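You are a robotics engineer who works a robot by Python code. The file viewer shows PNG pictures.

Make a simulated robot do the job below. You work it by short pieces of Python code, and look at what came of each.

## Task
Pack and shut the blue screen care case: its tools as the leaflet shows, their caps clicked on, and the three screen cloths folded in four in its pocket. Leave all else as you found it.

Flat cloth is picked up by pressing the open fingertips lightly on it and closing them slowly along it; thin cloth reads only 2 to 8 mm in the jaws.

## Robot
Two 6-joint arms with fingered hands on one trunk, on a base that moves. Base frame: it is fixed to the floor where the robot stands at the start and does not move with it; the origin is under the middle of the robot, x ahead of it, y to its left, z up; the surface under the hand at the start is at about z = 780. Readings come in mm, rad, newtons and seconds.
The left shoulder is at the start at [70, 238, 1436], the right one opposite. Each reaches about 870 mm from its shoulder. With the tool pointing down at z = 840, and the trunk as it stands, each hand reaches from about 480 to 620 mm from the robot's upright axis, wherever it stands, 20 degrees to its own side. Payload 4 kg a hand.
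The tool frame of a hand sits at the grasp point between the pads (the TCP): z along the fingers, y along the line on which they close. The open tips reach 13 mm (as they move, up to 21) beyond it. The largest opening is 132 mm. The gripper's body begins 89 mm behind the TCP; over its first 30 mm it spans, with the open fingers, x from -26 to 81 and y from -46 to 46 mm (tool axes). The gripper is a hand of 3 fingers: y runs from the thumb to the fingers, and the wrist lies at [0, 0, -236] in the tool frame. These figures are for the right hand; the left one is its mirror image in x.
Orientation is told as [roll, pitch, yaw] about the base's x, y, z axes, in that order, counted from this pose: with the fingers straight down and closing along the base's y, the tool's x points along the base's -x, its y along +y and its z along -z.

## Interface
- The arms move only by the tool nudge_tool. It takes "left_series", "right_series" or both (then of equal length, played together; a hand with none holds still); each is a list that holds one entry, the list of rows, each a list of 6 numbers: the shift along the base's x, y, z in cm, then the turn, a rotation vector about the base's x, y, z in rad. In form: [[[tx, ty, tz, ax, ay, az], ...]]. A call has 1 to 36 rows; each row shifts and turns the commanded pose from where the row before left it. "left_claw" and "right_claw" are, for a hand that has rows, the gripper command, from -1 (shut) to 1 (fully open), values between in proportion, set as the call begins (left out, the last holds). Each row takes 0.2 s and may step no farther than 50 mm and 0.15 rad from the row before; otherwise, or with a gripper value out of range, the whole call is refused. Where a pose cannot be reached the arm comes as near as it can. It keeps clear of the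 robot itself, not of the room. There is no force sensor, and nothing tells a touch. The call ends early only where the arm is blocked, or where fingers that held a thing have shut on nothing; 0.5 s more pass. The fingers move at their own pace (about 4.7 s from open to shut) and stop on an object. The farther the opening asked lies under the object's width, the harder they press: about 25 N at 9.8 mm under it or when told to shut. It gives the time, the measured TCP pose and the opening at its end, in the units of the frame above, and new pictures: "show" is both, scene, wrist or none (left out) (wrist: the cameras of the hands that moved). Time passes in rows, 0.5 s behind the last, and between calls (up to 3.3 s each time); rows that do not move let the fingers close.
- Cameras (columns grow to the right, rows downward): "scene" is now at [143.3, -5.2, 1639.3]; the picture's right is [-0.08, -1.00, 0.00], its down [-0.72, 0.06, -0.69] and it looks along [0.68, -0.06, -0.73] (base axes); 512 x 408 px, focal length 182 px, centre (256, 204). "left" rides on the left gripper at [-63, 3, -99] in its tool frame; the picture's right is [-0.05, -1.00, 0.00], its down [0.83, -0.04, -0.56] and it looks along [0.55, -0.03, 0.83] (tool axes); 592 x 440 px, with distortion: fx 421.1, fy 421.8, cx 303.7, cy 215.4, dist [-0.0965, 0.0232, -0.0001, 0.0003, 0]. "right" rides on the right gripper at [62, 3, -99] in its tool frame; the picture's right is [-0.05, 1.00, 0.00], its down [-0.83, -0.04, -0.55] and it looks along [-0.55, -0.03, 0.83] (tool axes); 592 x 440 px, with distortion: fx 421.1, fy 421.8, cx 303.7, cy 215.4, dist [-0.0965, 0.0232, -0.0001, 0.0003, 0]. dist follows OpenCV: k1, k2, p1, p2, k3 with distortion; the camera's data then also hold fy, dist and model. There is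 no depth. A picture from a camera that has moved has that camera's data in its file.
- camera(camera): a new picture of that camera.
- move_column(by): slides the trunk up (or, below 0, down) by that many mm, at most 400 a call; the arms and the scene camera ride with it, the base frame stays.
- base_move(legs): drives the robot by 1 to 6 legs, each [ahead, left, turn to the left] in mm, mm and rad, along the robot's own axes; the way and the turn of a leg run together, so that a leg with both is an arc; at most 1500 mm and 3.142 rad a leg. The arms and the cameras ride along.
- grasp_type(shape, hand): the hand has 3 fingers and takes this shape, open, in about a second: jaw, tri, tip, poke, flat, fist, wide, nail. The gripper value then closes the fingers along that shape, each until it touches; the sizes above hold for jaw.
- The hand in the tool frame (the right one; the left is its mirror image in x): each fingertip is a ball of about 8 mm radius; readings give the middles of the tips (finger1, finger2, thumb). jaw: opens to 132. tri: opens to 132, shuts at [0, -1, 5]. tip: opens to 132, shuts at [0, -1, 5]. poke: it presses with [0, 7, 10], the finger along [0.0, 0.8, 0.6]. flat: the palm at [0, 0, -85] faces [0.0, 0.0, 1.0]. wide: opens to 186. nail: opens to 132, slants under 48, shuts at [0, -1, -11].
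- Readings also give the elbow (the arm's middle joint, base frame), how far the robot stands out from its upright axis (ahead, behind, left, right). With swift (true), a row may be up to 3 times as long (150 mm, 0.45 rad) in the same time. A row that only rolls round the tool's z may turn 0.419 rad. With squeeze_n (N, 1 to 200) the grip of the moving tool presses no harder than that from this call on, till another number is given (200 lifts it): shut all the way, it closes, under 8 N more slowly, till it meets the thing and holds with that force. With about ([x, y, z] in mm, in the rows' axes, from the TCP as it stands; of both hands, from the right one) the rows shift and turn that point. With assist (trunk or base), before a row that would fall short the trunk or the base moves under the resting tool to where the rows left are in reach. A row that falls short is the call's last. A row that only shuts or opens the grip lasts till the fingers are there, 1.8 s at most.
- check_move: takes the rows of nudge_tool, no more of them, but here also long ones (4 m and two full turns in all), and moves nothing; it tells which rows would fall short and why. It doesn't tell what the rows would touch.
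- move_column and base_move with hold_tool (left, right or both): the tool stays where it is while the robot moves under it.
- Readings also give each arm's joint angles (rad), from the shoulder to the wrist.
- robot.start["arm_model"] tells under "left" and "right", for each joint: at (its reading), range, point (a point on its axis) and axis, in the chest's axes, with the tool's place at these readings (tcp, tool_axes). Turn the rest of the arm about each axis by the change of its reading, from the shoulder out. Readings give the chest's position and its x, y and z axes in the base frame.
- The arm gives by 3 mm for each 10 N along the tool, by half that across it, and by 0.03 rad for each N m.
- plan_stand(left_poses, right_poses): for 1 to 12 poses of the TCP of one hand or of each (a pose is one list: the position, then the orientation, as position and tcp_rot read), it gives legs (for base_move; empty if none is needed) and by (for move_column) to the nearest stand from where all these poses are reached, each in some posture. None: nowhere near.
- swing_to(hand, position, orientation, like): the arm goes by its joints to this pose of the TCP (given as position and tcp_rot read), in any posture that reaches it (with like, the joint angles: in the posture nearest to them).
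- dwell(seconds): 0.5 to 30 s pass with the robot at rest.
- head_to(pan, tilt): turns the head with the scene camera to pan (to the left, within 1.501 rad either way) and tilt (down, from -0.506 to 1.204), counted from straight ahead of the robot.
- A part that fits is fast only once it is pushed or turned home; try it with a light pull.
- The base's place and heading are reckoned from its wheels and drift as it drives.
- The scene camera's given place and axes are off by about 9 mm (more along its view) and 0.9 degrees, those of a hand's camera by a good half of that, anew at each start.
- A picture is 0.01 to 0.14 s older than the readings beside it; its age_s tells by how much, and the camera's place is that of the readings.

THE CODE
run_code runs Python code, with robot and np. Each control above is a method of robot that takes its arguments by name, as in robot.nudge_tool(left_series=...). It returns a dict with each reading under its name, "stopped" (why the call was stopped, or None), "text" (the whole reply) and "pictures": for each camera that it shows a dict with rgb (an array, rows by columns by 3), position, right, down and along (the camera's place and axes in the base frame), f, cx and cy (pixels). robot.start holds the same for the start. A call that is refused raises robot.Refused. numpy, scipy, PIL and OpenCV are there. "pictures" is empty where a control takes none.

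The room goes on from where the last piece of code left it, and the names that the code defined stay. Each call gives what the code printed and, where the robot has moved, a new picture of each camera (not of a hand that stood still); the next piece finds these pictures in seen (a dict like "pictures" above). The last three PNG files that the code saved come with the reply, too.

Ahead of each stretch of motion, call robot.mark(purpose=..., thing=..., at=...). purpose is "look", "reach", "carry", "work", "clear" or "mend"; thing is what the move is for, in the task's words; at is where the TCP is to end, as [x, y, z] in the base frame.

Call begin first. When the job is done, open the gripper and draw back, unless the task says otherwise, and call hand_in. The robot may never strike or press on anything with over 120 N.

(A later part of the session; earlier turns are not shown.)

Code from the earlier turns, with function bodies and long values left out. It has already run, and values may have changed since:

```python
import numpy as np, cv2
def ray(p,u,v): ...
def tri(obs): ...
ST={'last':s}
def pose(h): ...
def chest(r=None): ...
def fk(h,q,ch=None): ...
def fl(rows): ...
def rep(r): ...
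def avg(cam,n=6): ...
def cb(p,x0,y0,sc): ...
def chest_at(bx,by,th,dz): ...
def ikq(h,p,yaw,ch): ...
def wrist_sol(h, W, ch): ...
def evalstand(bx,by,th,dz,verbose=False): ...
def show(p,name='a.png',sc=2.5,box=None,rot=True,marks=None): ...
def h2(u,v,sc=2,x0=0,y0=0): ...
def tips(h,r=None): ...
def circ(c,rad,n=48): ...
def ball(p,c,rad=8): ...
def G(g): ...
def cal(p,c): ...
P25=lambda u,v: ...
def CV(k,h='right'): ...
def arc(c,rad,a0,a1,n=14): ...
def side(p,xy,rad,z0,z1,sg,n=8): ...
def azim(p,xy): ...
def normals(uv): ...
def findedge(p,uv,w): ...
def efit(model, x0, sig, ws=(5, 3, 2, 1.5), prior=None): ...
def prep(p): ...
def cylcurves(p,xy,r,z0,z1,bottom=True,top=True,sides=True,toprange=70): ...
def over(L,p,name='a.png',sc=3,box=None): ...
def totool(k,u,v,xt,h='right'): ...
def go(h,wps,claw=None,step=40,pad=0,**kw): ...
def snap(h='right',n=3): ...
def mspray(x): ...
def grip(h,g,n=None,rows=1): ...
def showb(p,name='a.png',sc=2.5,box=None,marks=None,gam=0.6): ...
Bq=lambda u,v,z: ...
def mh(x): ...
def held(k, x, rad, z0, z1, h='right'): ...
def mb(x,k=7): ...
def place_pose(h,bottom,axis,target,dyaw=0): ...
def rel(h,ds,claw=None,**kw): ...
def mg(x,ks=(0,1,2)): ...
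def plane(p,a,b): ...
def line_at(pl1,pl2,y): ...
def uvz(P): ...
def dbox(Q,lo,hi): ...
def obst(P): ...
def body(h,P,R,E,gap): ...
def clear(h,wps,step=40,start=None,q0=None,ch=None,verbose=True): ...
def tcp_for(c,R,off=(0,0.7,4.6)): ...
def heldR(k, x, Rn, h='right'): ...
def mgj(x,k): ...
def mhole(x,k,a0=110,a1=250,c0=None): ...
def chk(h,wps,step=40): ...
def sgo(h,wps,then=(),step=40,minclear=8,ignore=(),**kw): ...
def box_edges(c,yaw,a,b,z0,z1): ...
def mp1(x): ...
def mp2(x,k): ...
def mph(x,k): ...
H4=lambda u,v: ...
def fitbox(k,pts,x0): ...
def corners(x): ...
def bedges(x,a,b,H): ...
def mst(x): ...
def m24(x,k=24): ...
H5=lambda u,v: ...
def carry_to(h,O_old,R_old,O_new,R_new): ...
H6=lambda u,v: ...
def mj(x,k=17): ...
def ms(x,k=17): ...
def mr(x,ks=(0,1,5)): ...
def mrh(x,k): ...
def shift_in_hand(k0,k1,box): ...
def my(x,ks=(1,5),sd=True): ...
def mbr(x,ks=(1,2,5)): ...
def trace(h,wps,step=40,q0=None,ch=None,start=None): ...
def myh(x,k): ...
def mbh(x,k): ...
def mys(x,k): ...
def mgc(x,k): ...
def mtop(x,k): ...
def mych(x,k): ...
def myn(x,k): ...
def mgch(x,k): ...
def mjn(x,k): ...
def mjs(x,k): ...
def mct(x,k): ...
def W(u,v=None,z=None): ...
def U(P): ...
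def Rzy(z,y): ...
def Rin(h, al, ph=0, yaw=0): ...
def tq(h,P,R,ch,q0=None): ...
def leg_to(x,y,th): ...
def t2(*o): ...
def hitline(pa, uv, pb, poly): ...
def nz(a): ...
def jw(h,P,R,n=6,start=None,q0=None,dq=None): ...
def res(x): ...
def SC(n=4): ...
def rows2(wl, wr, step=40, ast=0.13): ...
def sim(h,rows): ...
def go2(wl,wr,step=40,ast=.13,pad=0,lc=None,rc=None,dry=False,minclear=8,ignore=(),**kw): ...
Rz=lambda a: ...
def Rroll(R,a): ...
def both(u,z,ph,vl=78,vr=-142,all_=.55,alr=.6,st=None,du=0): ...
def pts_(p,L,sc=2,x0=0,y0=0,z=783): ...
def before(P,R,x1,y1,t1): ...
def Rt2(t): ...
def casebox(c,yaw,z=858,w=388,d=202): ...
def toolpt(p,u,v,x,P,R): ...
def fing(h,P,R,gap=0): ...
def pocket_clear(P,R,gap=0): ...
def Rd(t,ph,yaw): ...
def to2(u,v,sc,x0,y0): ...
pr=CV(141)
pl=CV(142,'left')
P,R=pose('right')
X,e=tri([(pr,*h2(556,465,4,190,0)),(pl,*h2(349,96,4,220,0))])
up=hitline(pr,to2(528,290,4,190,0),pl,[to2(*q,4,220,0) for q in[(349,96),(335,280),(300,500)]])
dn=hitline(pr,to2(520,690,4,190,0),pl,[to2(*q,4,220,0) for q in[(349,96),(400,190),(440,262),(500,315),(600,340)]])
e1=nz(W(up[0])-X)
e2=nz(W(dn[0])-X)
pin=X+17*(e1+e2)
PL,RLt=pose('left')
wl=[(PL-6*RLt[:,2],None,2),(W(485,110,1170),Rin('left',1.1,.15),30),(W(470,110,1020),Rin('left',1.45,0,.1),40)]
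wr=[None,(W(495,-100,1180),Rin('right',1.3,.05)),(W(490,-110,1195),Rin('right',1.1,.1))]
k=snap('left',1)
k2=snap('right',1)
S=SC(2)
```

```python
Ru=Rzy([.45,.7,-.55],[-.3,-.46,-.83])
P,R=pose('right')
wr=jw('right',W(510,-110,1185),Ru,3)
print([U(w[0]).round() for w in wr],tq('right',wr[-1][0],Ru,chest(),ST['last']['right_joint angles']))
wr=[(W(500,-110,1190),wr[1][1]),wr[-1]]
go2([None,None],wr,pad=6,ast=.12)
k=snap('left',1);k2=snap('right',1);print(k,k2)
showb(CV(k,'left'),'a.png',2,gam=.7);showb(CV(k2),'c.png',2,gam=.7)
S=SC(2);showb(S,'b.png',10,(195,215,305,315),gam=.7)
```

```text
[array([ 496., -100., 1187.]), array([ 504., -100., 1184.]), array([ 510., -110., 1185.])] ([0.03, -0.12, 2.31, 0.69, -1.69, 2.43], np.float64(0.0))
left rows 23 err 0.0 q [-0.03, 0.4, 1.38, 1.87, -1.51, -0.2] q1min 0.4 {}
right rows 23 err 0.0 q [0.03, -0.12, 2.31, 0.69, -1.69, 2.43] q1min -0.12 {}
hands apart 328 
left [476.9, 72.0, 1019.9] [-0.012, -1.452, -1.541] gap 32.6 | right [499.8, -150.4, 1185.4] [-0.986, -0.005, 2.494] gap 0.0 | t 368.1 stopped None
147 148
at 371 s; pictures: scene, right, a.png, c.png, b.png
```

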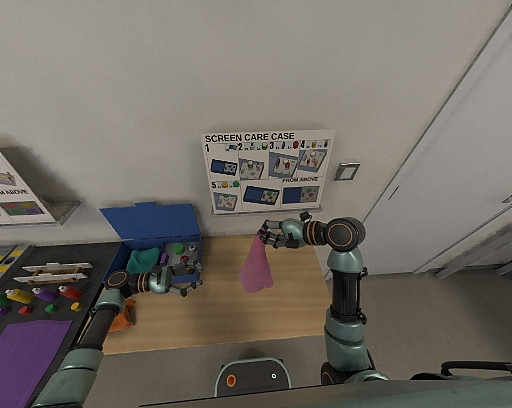

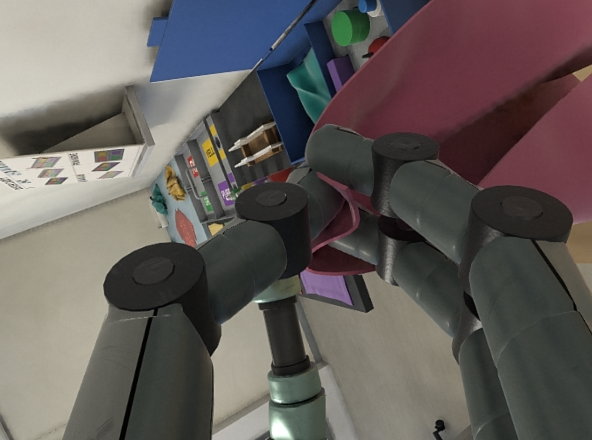

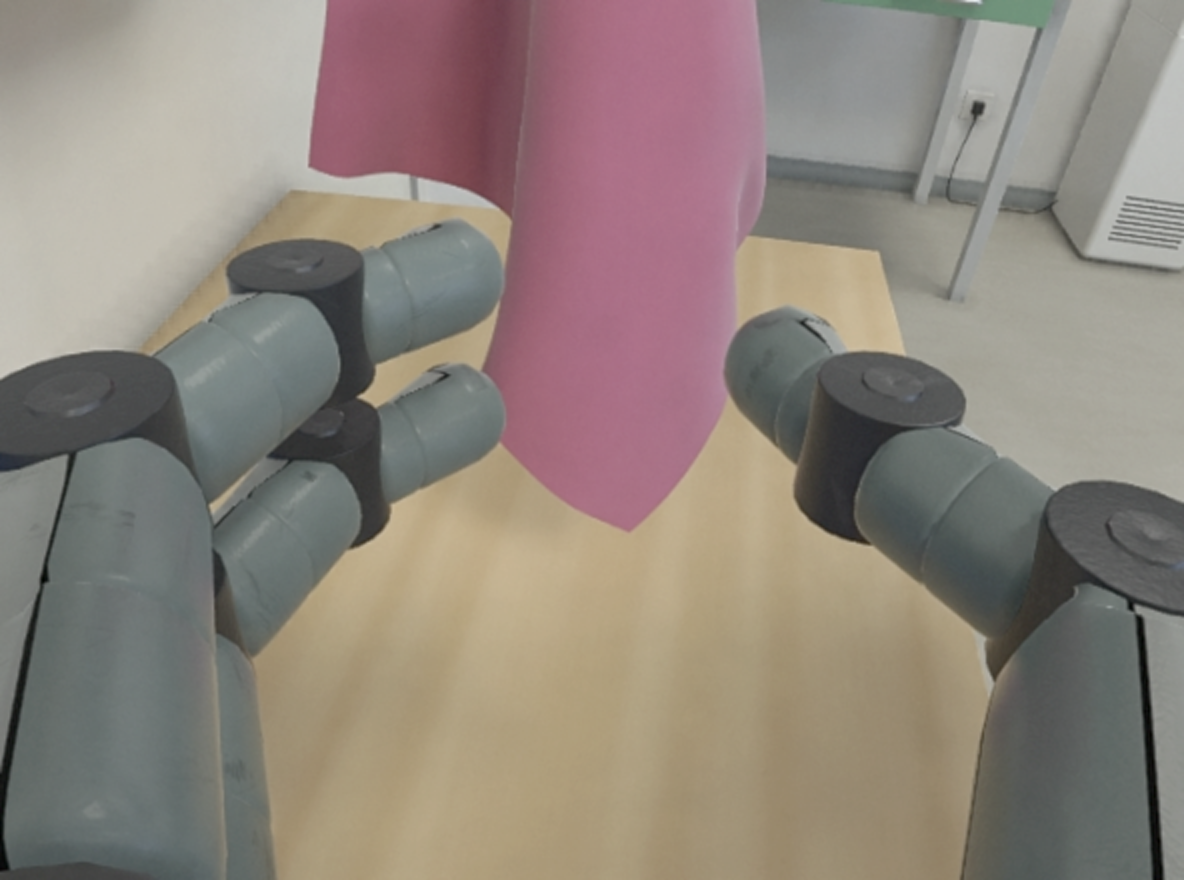

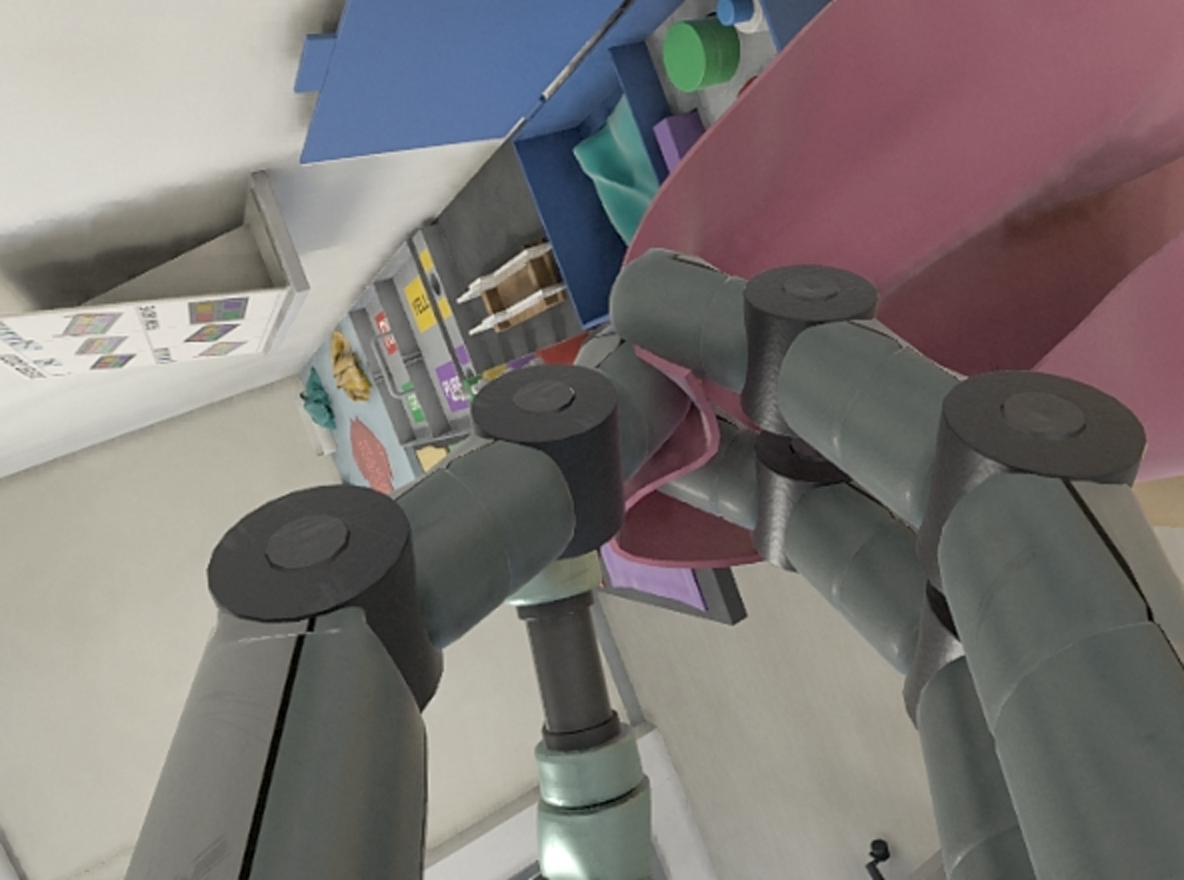

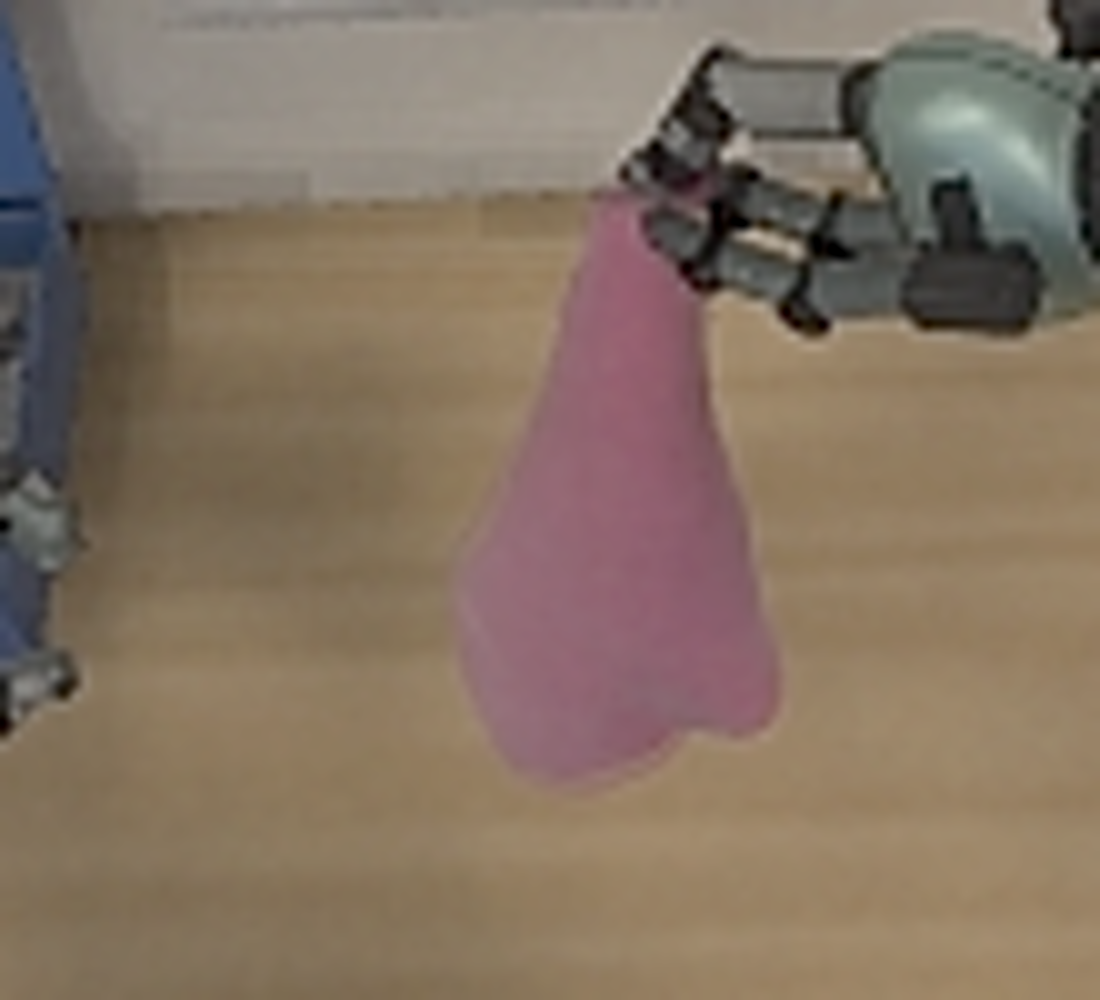

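```python
k=snap('left',1);pl=CV(k,'left');print(k);showb(pl,'a.png',4,(130,0,400,200),gam=.7)
P,R=pose('right');o,d=ray(pl,*h2(308,166,2,0,0));d/=np.linalg.norm(d)
for t in(280,300,320,340,360,380,400): X=o+t*d;print(t,U(X).round(),round(np.linalg.norm(X-P)))
ch=chest()
for a in(.6,.8,1.0,1.2): print(a,tq('right',W(430,-80,1185),Rz(a)@R,ch,ST['last']['right_joint angles']))
for y in(-.3,-.5,-.7): print(y,tq('left',W(480,-10,960),Rin('left',1.45,0,y),ch,ST['last']['left_joint angles']))
```

```text
149
280 [575. -27. 985.] 226
300 [583. -44. 978.] 230
320 [591. -60. 970.] 235
340 [599. -77. 962.] 242
360 [606. -94. 955.] 250
380 [ 614. -111.  947.] 260
400 [ 622. -127.  939.] 271
0.6 ([0.11, -0.07, 2.2, 1.09, -2.01, 2.19], np.float64(3.6))
0.8 ([0.16, -0.0, 2.08, 1.24, -2.01, 2.09], np.float64(21.4))
1.0 ([0.19, 0.03, 2.0, 1.34, -2.01, 1.98], np.float64(45.3))
1.2 ([0.19, 0.06, 1.95, 1.42, -2.01, 1.87], np.float64(73.2))
-0.3 ([0.42, 0.05, 0.68, 1.36, -1.81, -0.52], np.float64(0.0))
-0.5 ([0.72, 0.02, 0.19, 1.16, -1.86, -0.77], np.float64(7.1))
-0.7 ([0.76, -0.01, 0.19, 1.02, -1.92, -0.79], np.float64(26.4))
at 374 s; pictures: a.png
```

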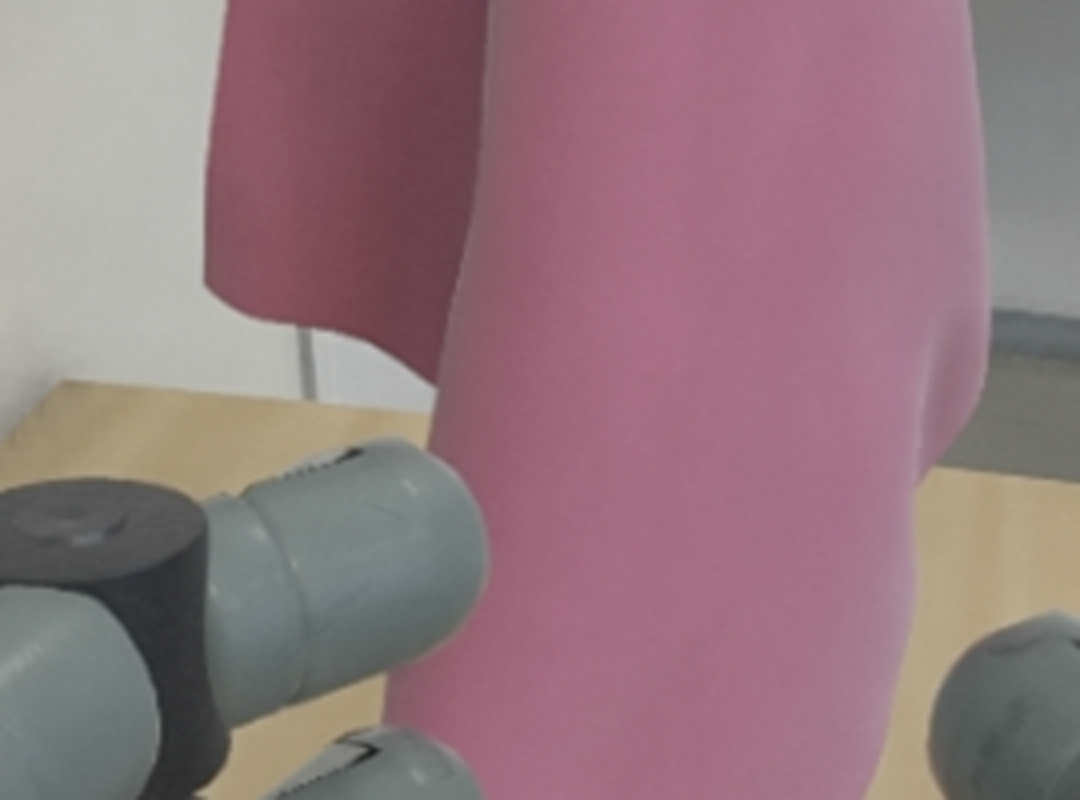

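```python
Ru2=Rzy([.12,.88,-.46],[.55,-.33,-.77])
print(tq('right',W(480,-105,1185),Ru2,ch,ST['last']['right_joint angles']))
go2([None],[(W(480,-105,1185),Ru2)],pad=8,ast=.1)
k=snap('left',1);k2=snap('right',1);print(k,k2)
showb(CV(k,'left'),'a.png',2,gam=.7);showb(CV(k2),'c.png',2,gam=.7)
S=SC(2);showb(S,'b.png',10,(195,215,305,315),gam=.7)
```

```text
([0.12, 0.12, 2.11, 1.22, -1.71, 1.61], np.float64(0.0))
left rows 18 err 0.0 q [-0.03, 0.4, 1.37, 1.87, -1.51, -0.2] q1min 0.4 {}
right rows 18 err 0.0 q [0.12, 0.12, 2.11, 1.22, -1.71, 1.61] q1min -0.07 {}
hands apart 330 
left [476.9, 71.9, 1020.0] [-0.01, -1.452, -1.541] gap 32.6 | right [470.1, -143.8, 1185.1] [-1.005, 0.559, -3.035] gap 0.0 | t 377.3 stopped None
150 151
at 381 s; pictures: scene, right, a.png, c.png, b.png
```

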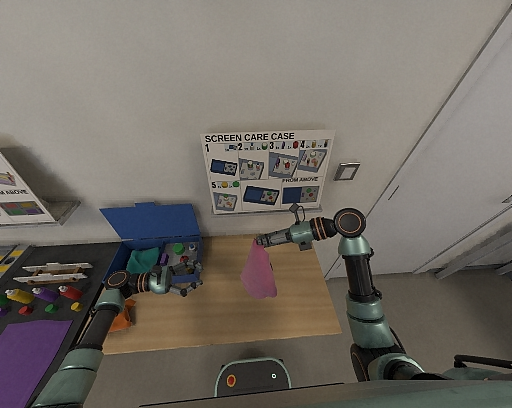

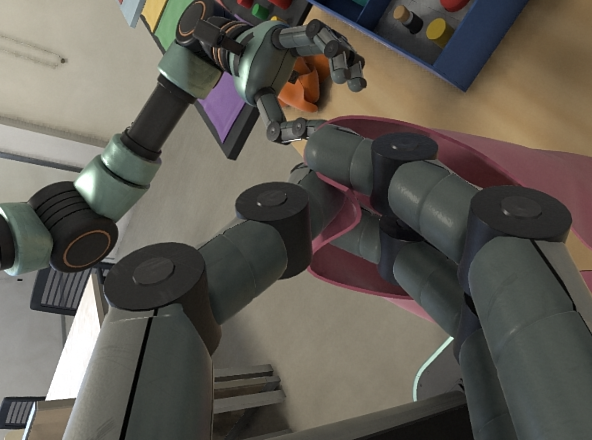

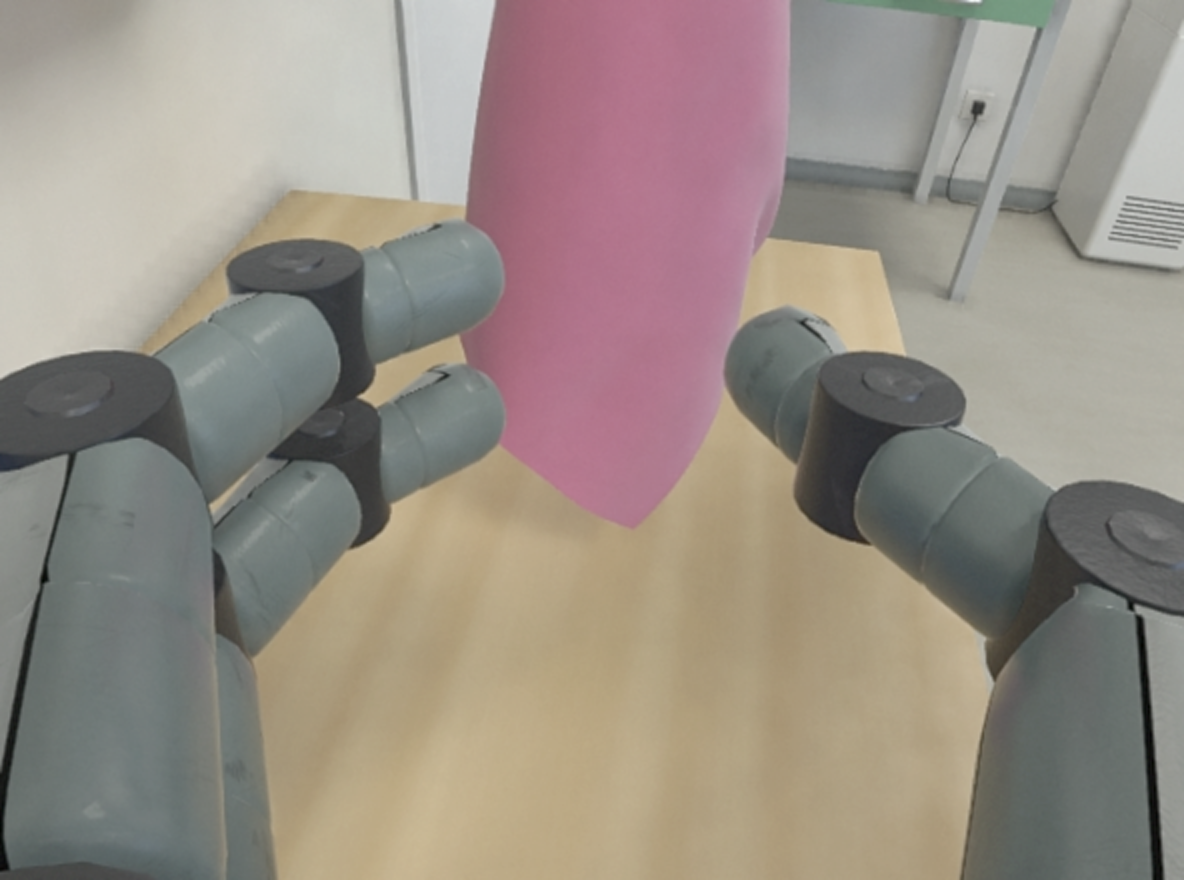

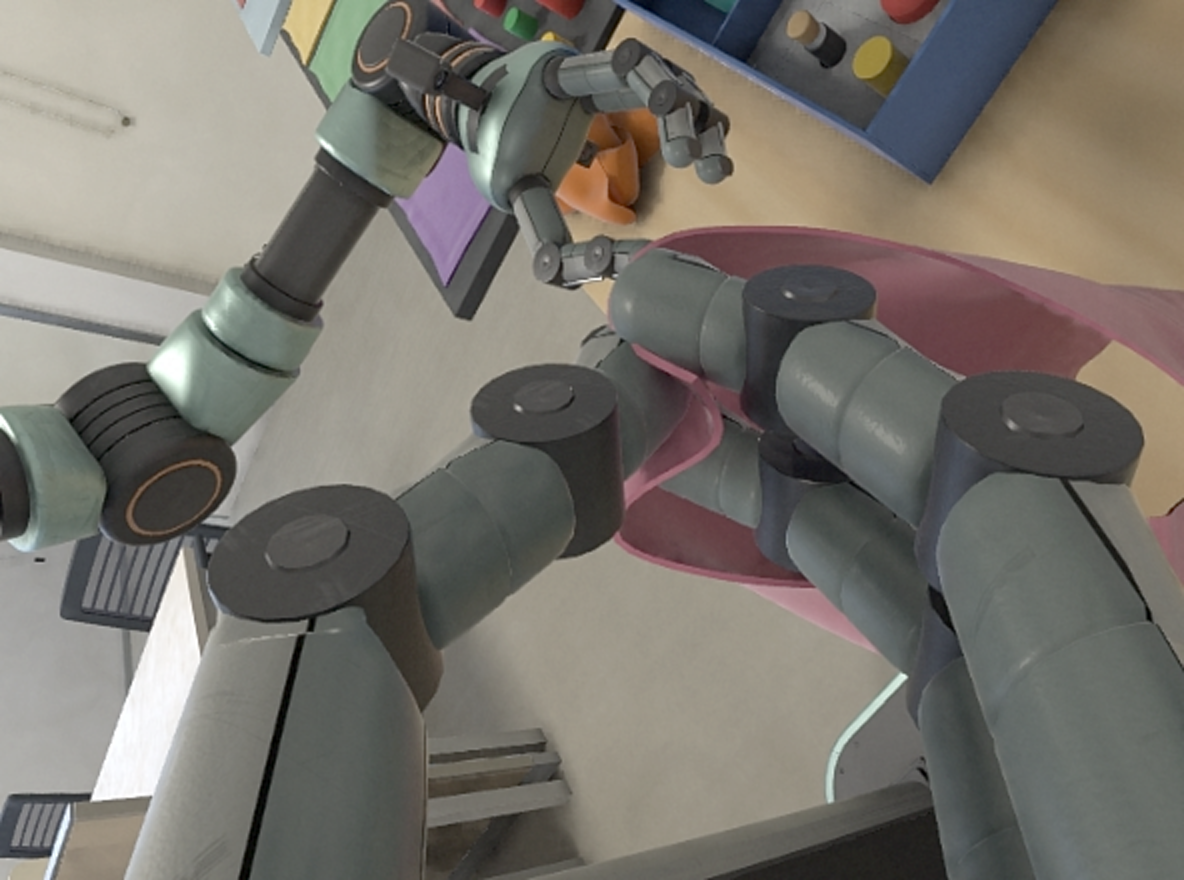

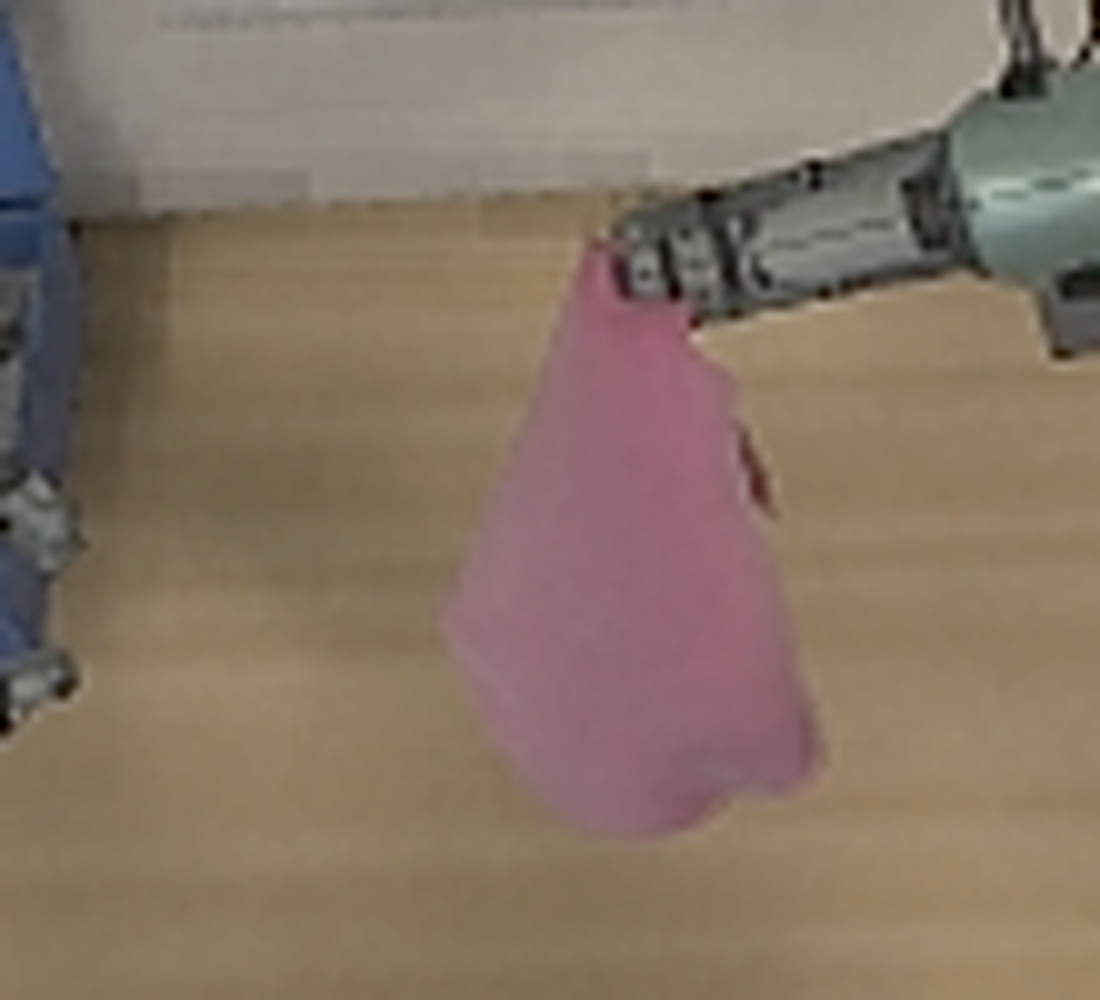

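```python
q0=np.array([.1,0,0,2.1,.5,-1.8,.1])
for u,v,z,al,ph in[(540,-160,1120,.45,.2),(560,-160,1120,.45,.25),(560,-150,1100,.45,.15),(560,-140,1120,.55,.2),(580,-150,1130,.5,.25)]:
    print((u,v,z,al,ph),tq('right',W(u,v,z),Rin('right',al,ph),ch,q0),tq('right',W(u,v,z),Rin('right',al,ph),chest_at(49.8,-50.9,-.09,55),q0))
for u,v,z in[(500,-120,880),(500,-110,880),(480,-120,900)]: print(tq('left',W(u,v,z),Rin('left',1.5,0,.15),ch,ST['last']['left_joint angles']))
```

```text
(540, -160, 1120, 0.45, 0.2) ([0.28, -0.11, 2.0, 0.41, -2.01, 0.19], np.float64(10.3)) ([0.2, -0.12, 1.94, 0.36, -1.92, 0.12], np.float64(0.0))
(560, -160, 1120, 0.45, 0.25) ([0.33, -0.13, 1.95, 0.36, -2.0, 0.15], np.float64(0.0)) ([0.22, -0.11, 1.9, 0.36, -1.86, 0.09], np.float64(0.0))
(560, -150, 1100, 0.45, 0.15) ([0.35, -0.15, 1.85, 0.35, -2.01, 0.17], np.float64(2.6)) ([0.26, -0.13, 1.79, 0.33, -1.88, 0.11], np.float64(0.0))
(560, -140, 1120, 0.55, 0.2) ([0.35, -0.11, 1.89, 0.48, -1.99, 0.21], np.float64(0.0)) ([0.25, -0.1, 1.83, 0.47, -1.85, 0.14], np.float64(0.0))
(580, -150, 1130, 0.5, 0.25) ([0.39, -0.11, 1.87, 0.43, -1.98, 0.18], np.float64(0.0)) ([0.29, -0.1, 1.82, 0.42, -1.84, 0.11], np.float64(0.0))
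([0.47, -0.11, 0.19, 1.64, -1.29, -0.92], np.float64(3.2))
([0.47, -0.1, 0.19, 1.64, -1.31, -0.92], np.float64(2.5))
([0.2, -0.12, 0.72, 1.53, -1.31, -0.65], np.float64(0.0))
at 381 s; pictures: none, as the robot has not moved
```

```python
Rs=Rin('right',.65,.25)
print(tq('right',W(530,-135,1150),Rs,ch,q0))
wr=jw('right',W(530,-135,1150),Rs,2,dq=[0,0,0,0,0,.05,0])
go2([None,(W(480,70,980),Rin('left',1.45,0,.1))],wr,pad=6,ast=.12)
k=snap('left',1);k2=snap('right',1);print(k,k2)
showb(CV(k,'left'),'a.png',2,gam=.7);showb(CV(k2),'c.png',2,gam=.7)
S=SC(2);showb(S,'b.png',10,(195,215,305,315),gam=.7)
```

```text
([0.28, -0.07, 2.05, 0.65, -2.0, 0.29], np.float64(0.0))
left rows 18 err 0.0 q [0.04, 0.26, 1.22, 1.74, -1.52, -0.29] q1min 0.26 {}
right rows 18 err 0.0 q [0.28, -0.07, 2.05, 0.65, -2.0, 0.29] q1min -0.07 {}
hands apart 316 
left [483.9, 31.4, 980.5] [-0.01, -1.452, -1.541] gap 32.6 | right [516.4, -176.9, 1149.3] [0.311, 0.625, -1.47] gap 0.0 | t 388.9 stopped None
152 153
at 392 s; pictures: scene, right, left, a.png, c.png, b.png
```

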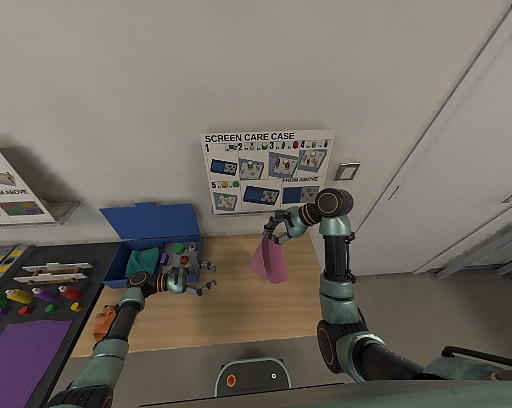

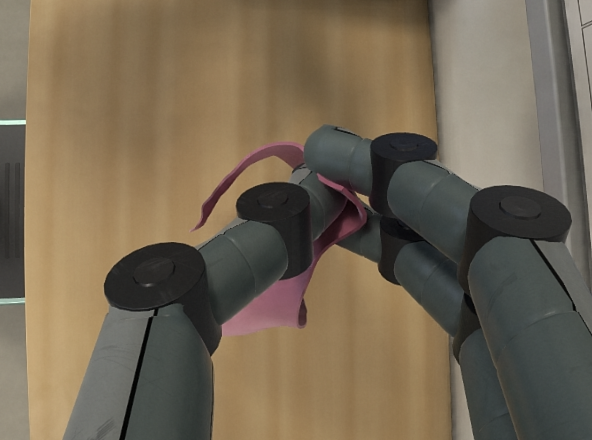

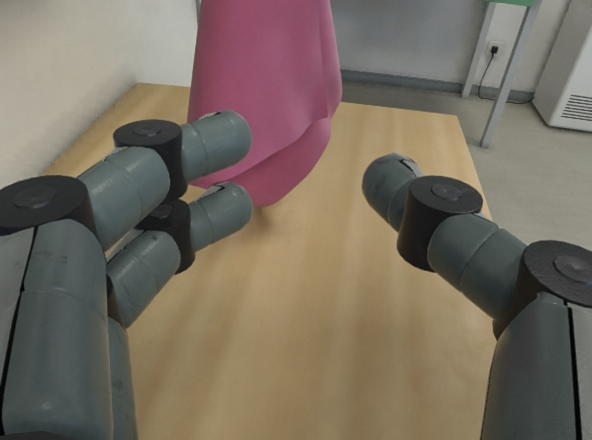

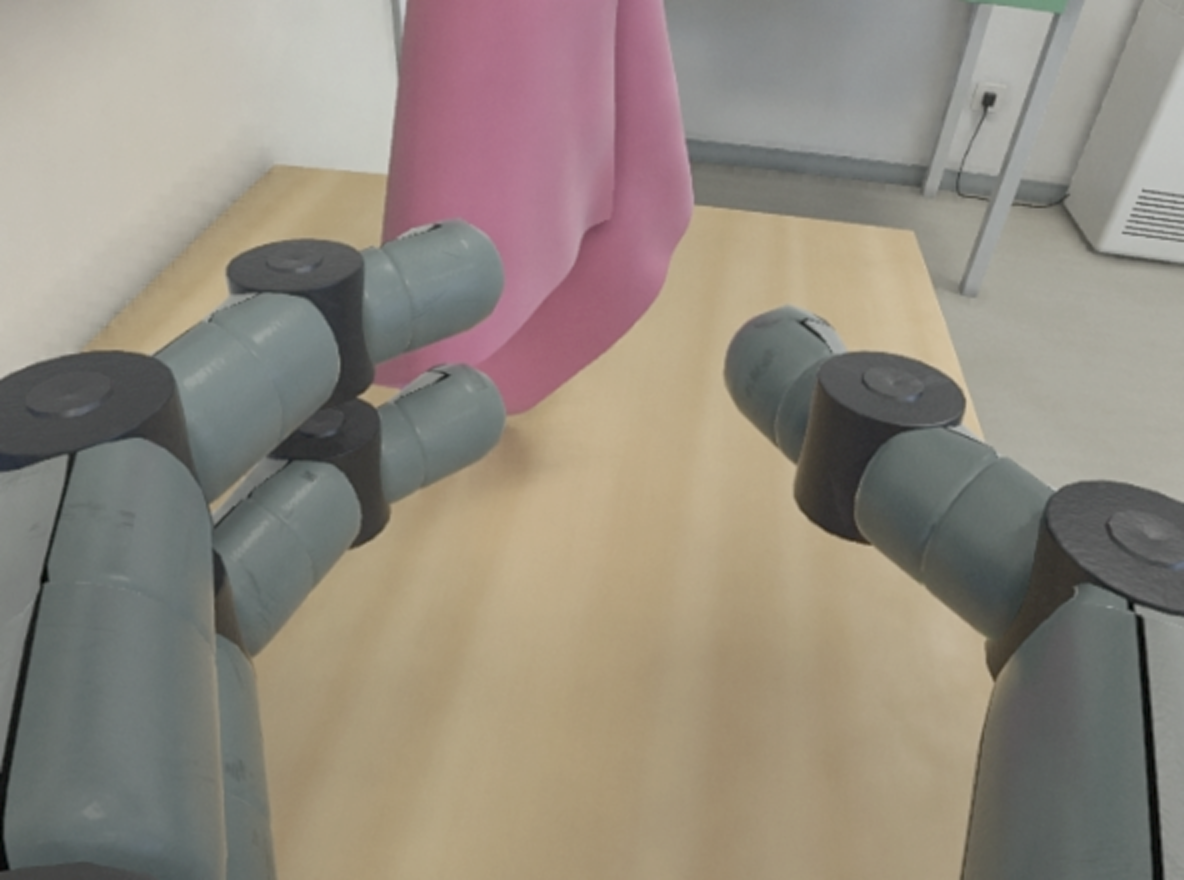

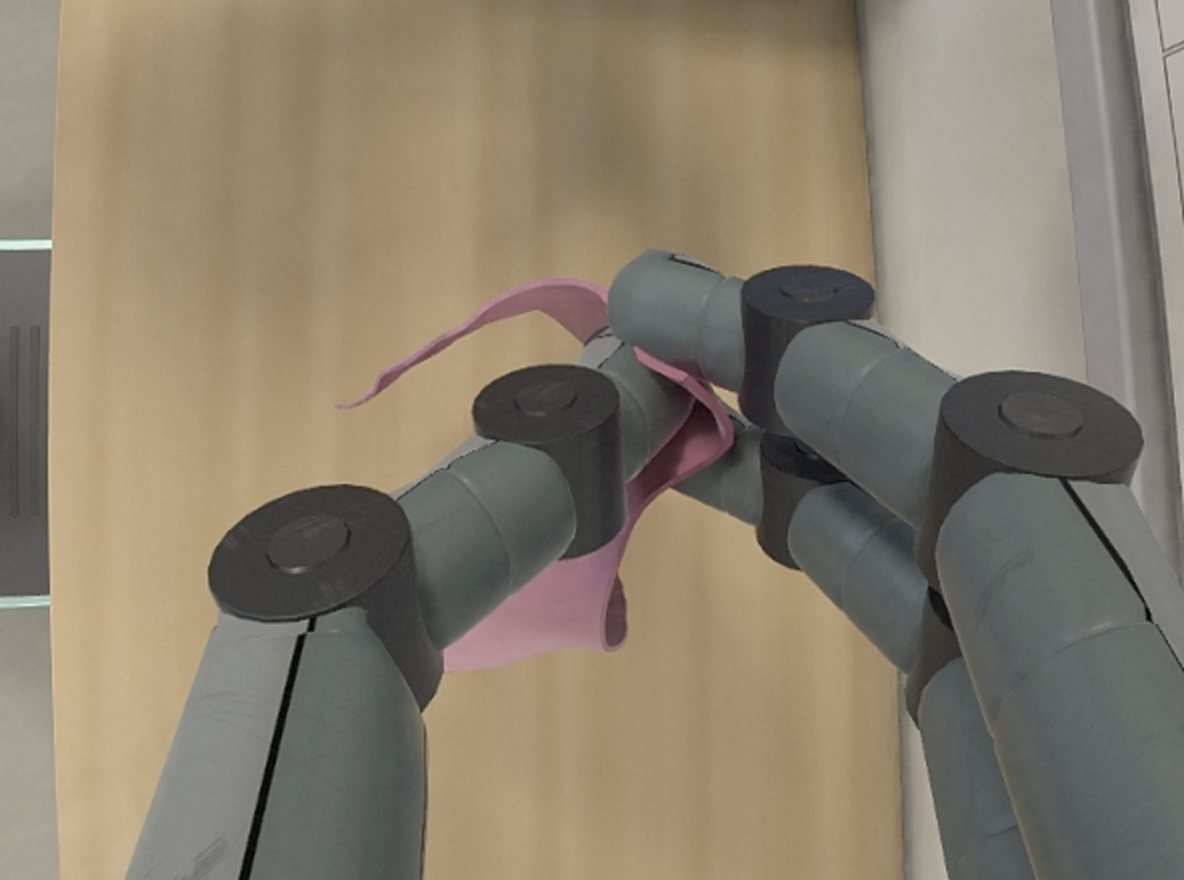

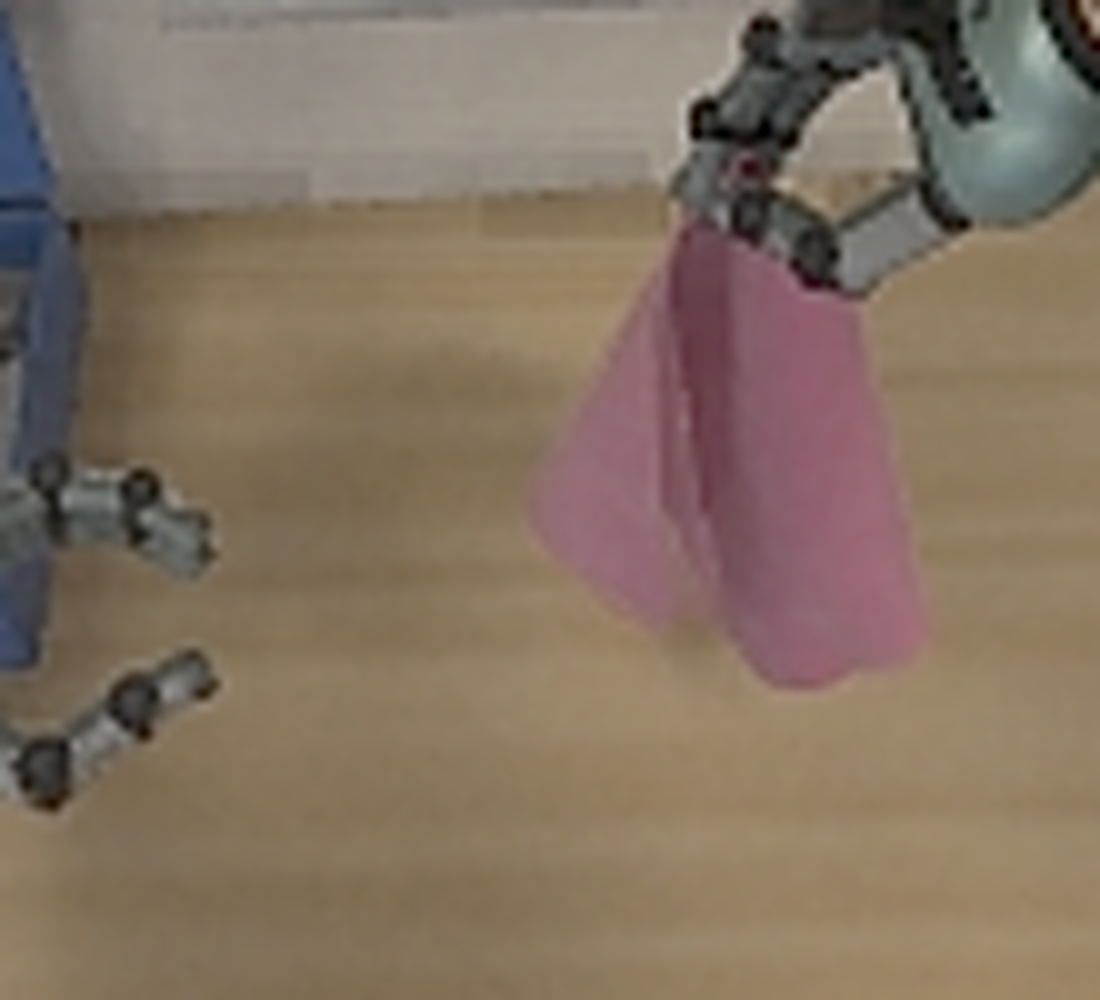

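```python
import inspect
print(pose('left'),pose('right'))
```

```text
(array([483.9,  31.4, 980.5]), array([[-0. ,  1. ,  0. ],
       [ 0.1,  0. , -1. ],
       [-1. , -0. , -0.1]])) (array([ 516.4, -176.9, 1149.3]), array([[-0.1,  1. ,  0.2],
       [ 0.8, -0.1,  0.6],
       [ 0.6,  0.2, -0.8]]))
at 392 s; pictures: none, as the robot has not moved
```

```python
kl=snap('left',1);kr=snap('right',1);S=SC(2)
print(kl,kr)
showb(CV(kl,'left'),'a.png',2);showb(CV(kr,'right'),'b.png',2);showb(S,'c.png',6,(180,150,320,320))
```

```text
154 155
at 394 s; pictures: a.png, b.png, c.png
```

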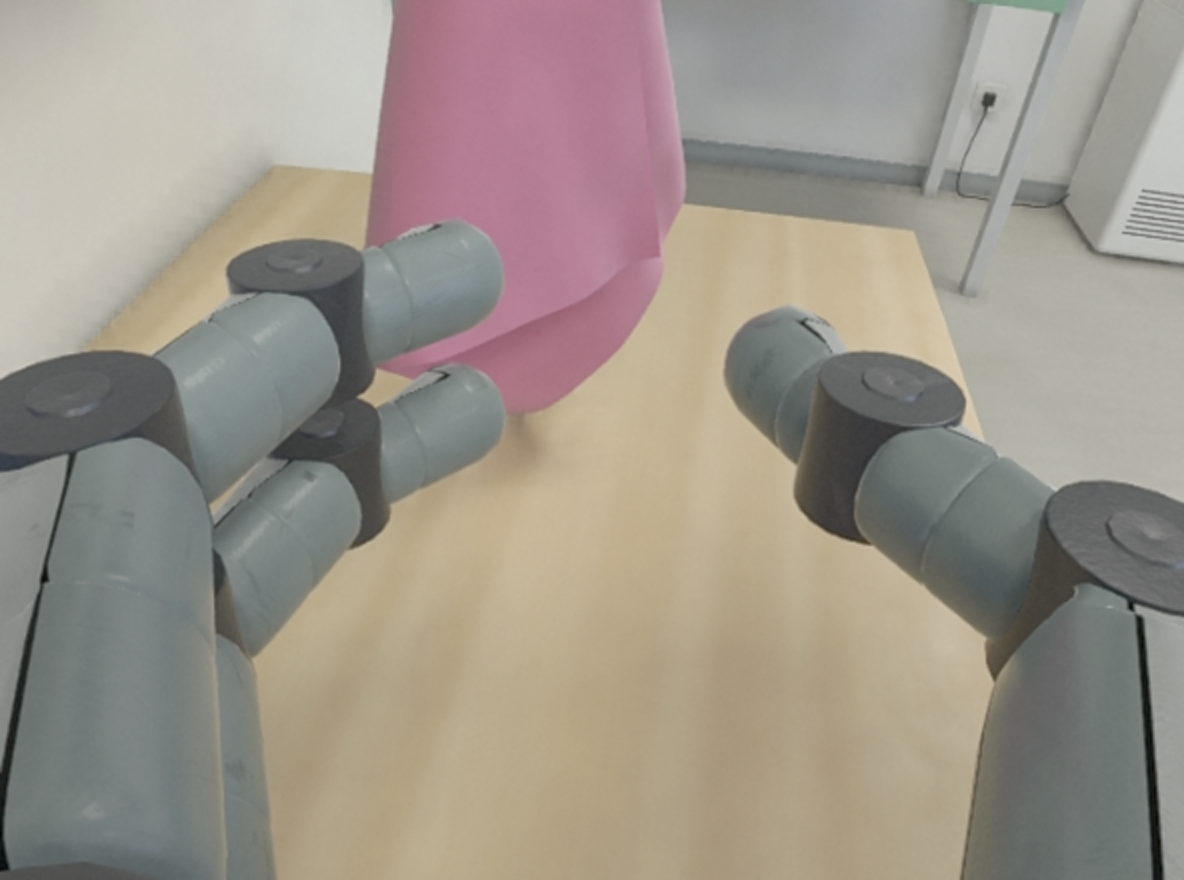

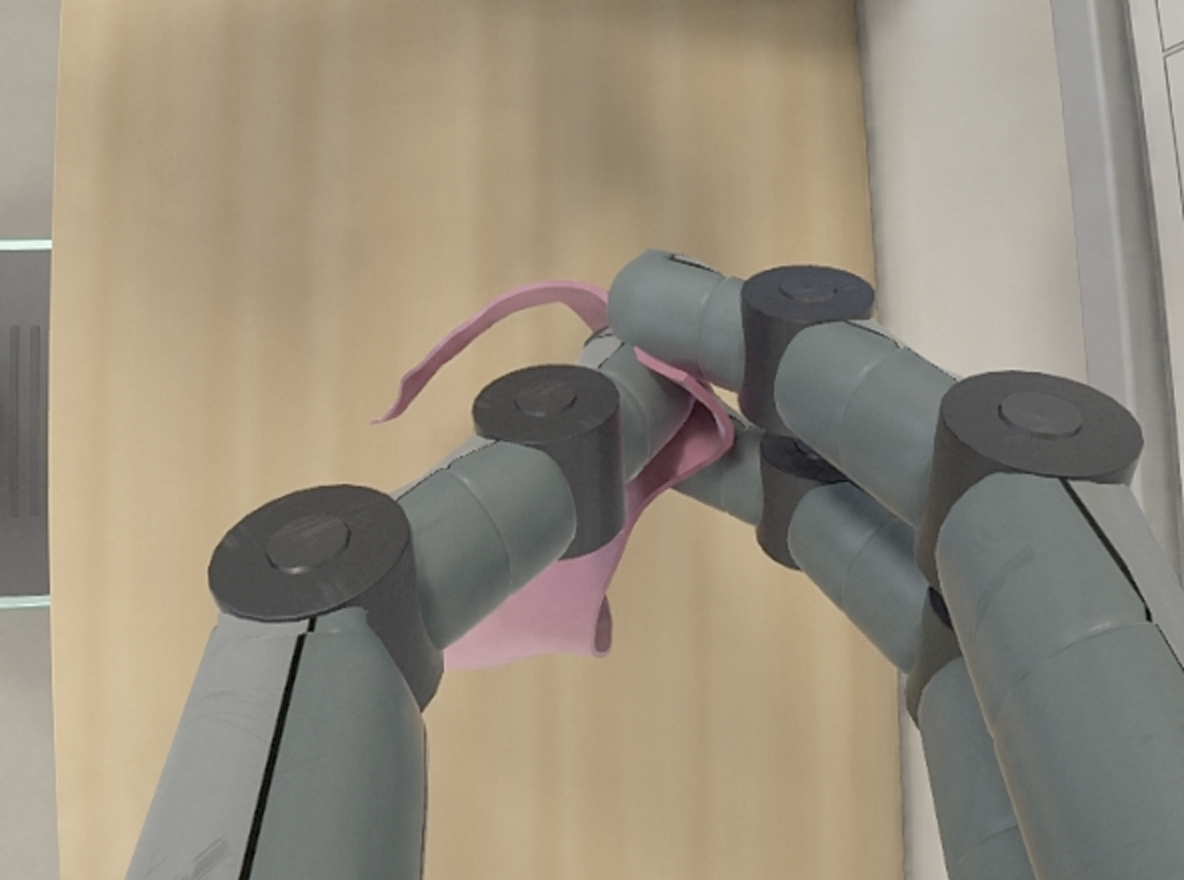

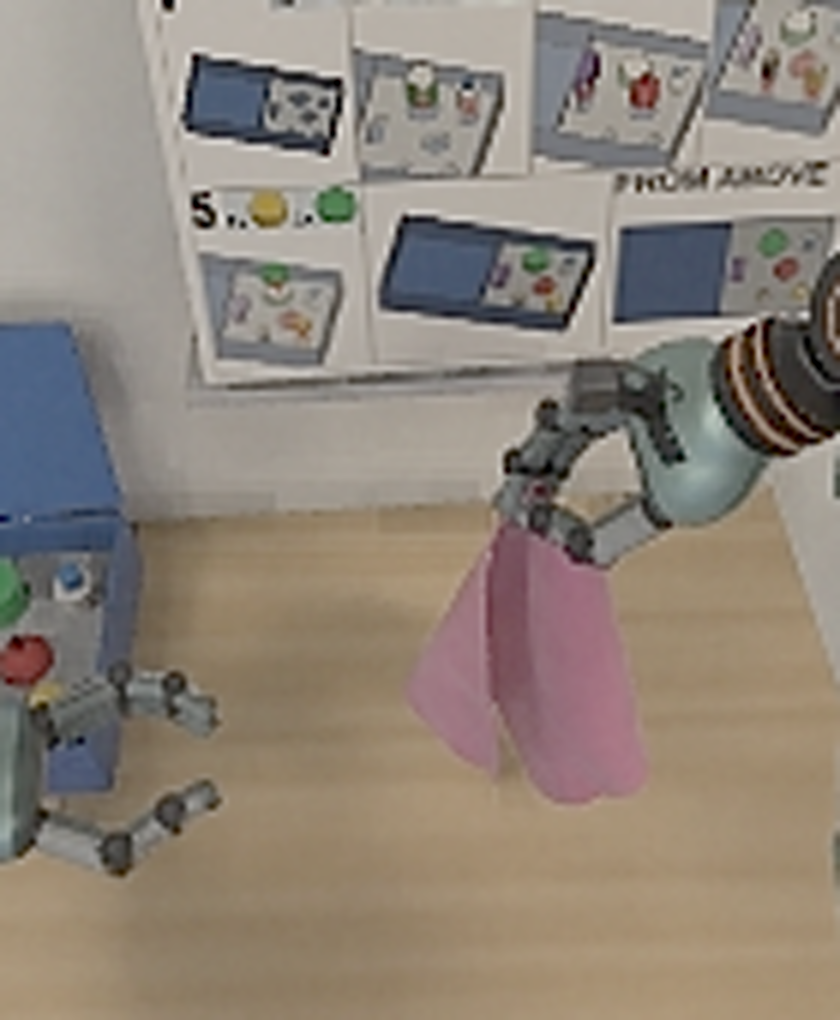

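```python
print(t2((154,659,257),(155,373,422)))
print(t2((154,659,257),(155,373,422),(S,*to2(497,778,6,180,150))))
pl=CV(154,'left');pr=CV(155,'right')
rp=[(373,422),(400,410),(415,390),(450,355),(495,322),(540,303),(570,305),(595,328)]
for uv in [(620,275),(570,303),(520,328),(450,355),(385,370)]:
    print(uv,hitline(pl,uv,pr,rp))
for uv in [(648,150),(645,60)]:
    print(uv,hitline(pl,uv,pr,[(373,422),(397,400),(402,378),(450,335),(510,290),(560,280),(605,290)]))
print(t2((154,520,414),(S,*to2(510,770,6,180,150))))
showb(pl,'a.png',5,(240,40,400,220));showb(pr,'b.png',5,(160,120,380,350))
```

```text
(array([ 477. , -116.5,  897.9]), [0.9, 0.9])
(array([ 478.8, -116.5,  899.8]), [3.1, 0.9, 3.8])
(620, 275) (array([ 490. , -110.4,  892.2]), np.float64(0.2))
(570, 303) (array([506.4, -92.3, 889.3]), np.float64(0.2))
(520, 328) (array([522.4, -79.3, 885.2]), np.float64(0.1))
(450, 355) (array([544.8, -66.3, 880.1]), np.float64(0.3))
(385, 370) (array([567.6, -62.2, 873.9]), np.float64(0.1))
(648, 150) (array([ 483.5, -116.7,  939. ]), np.float64(0.1))
(645, 60) (array([ 486.8, -117.3,  969.3]), np.float64(0.5))
(array([ 531.7, -136.2,  796.3]), [3.2, 3.2])
at 394 s; pictures: a.png, b.png
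```

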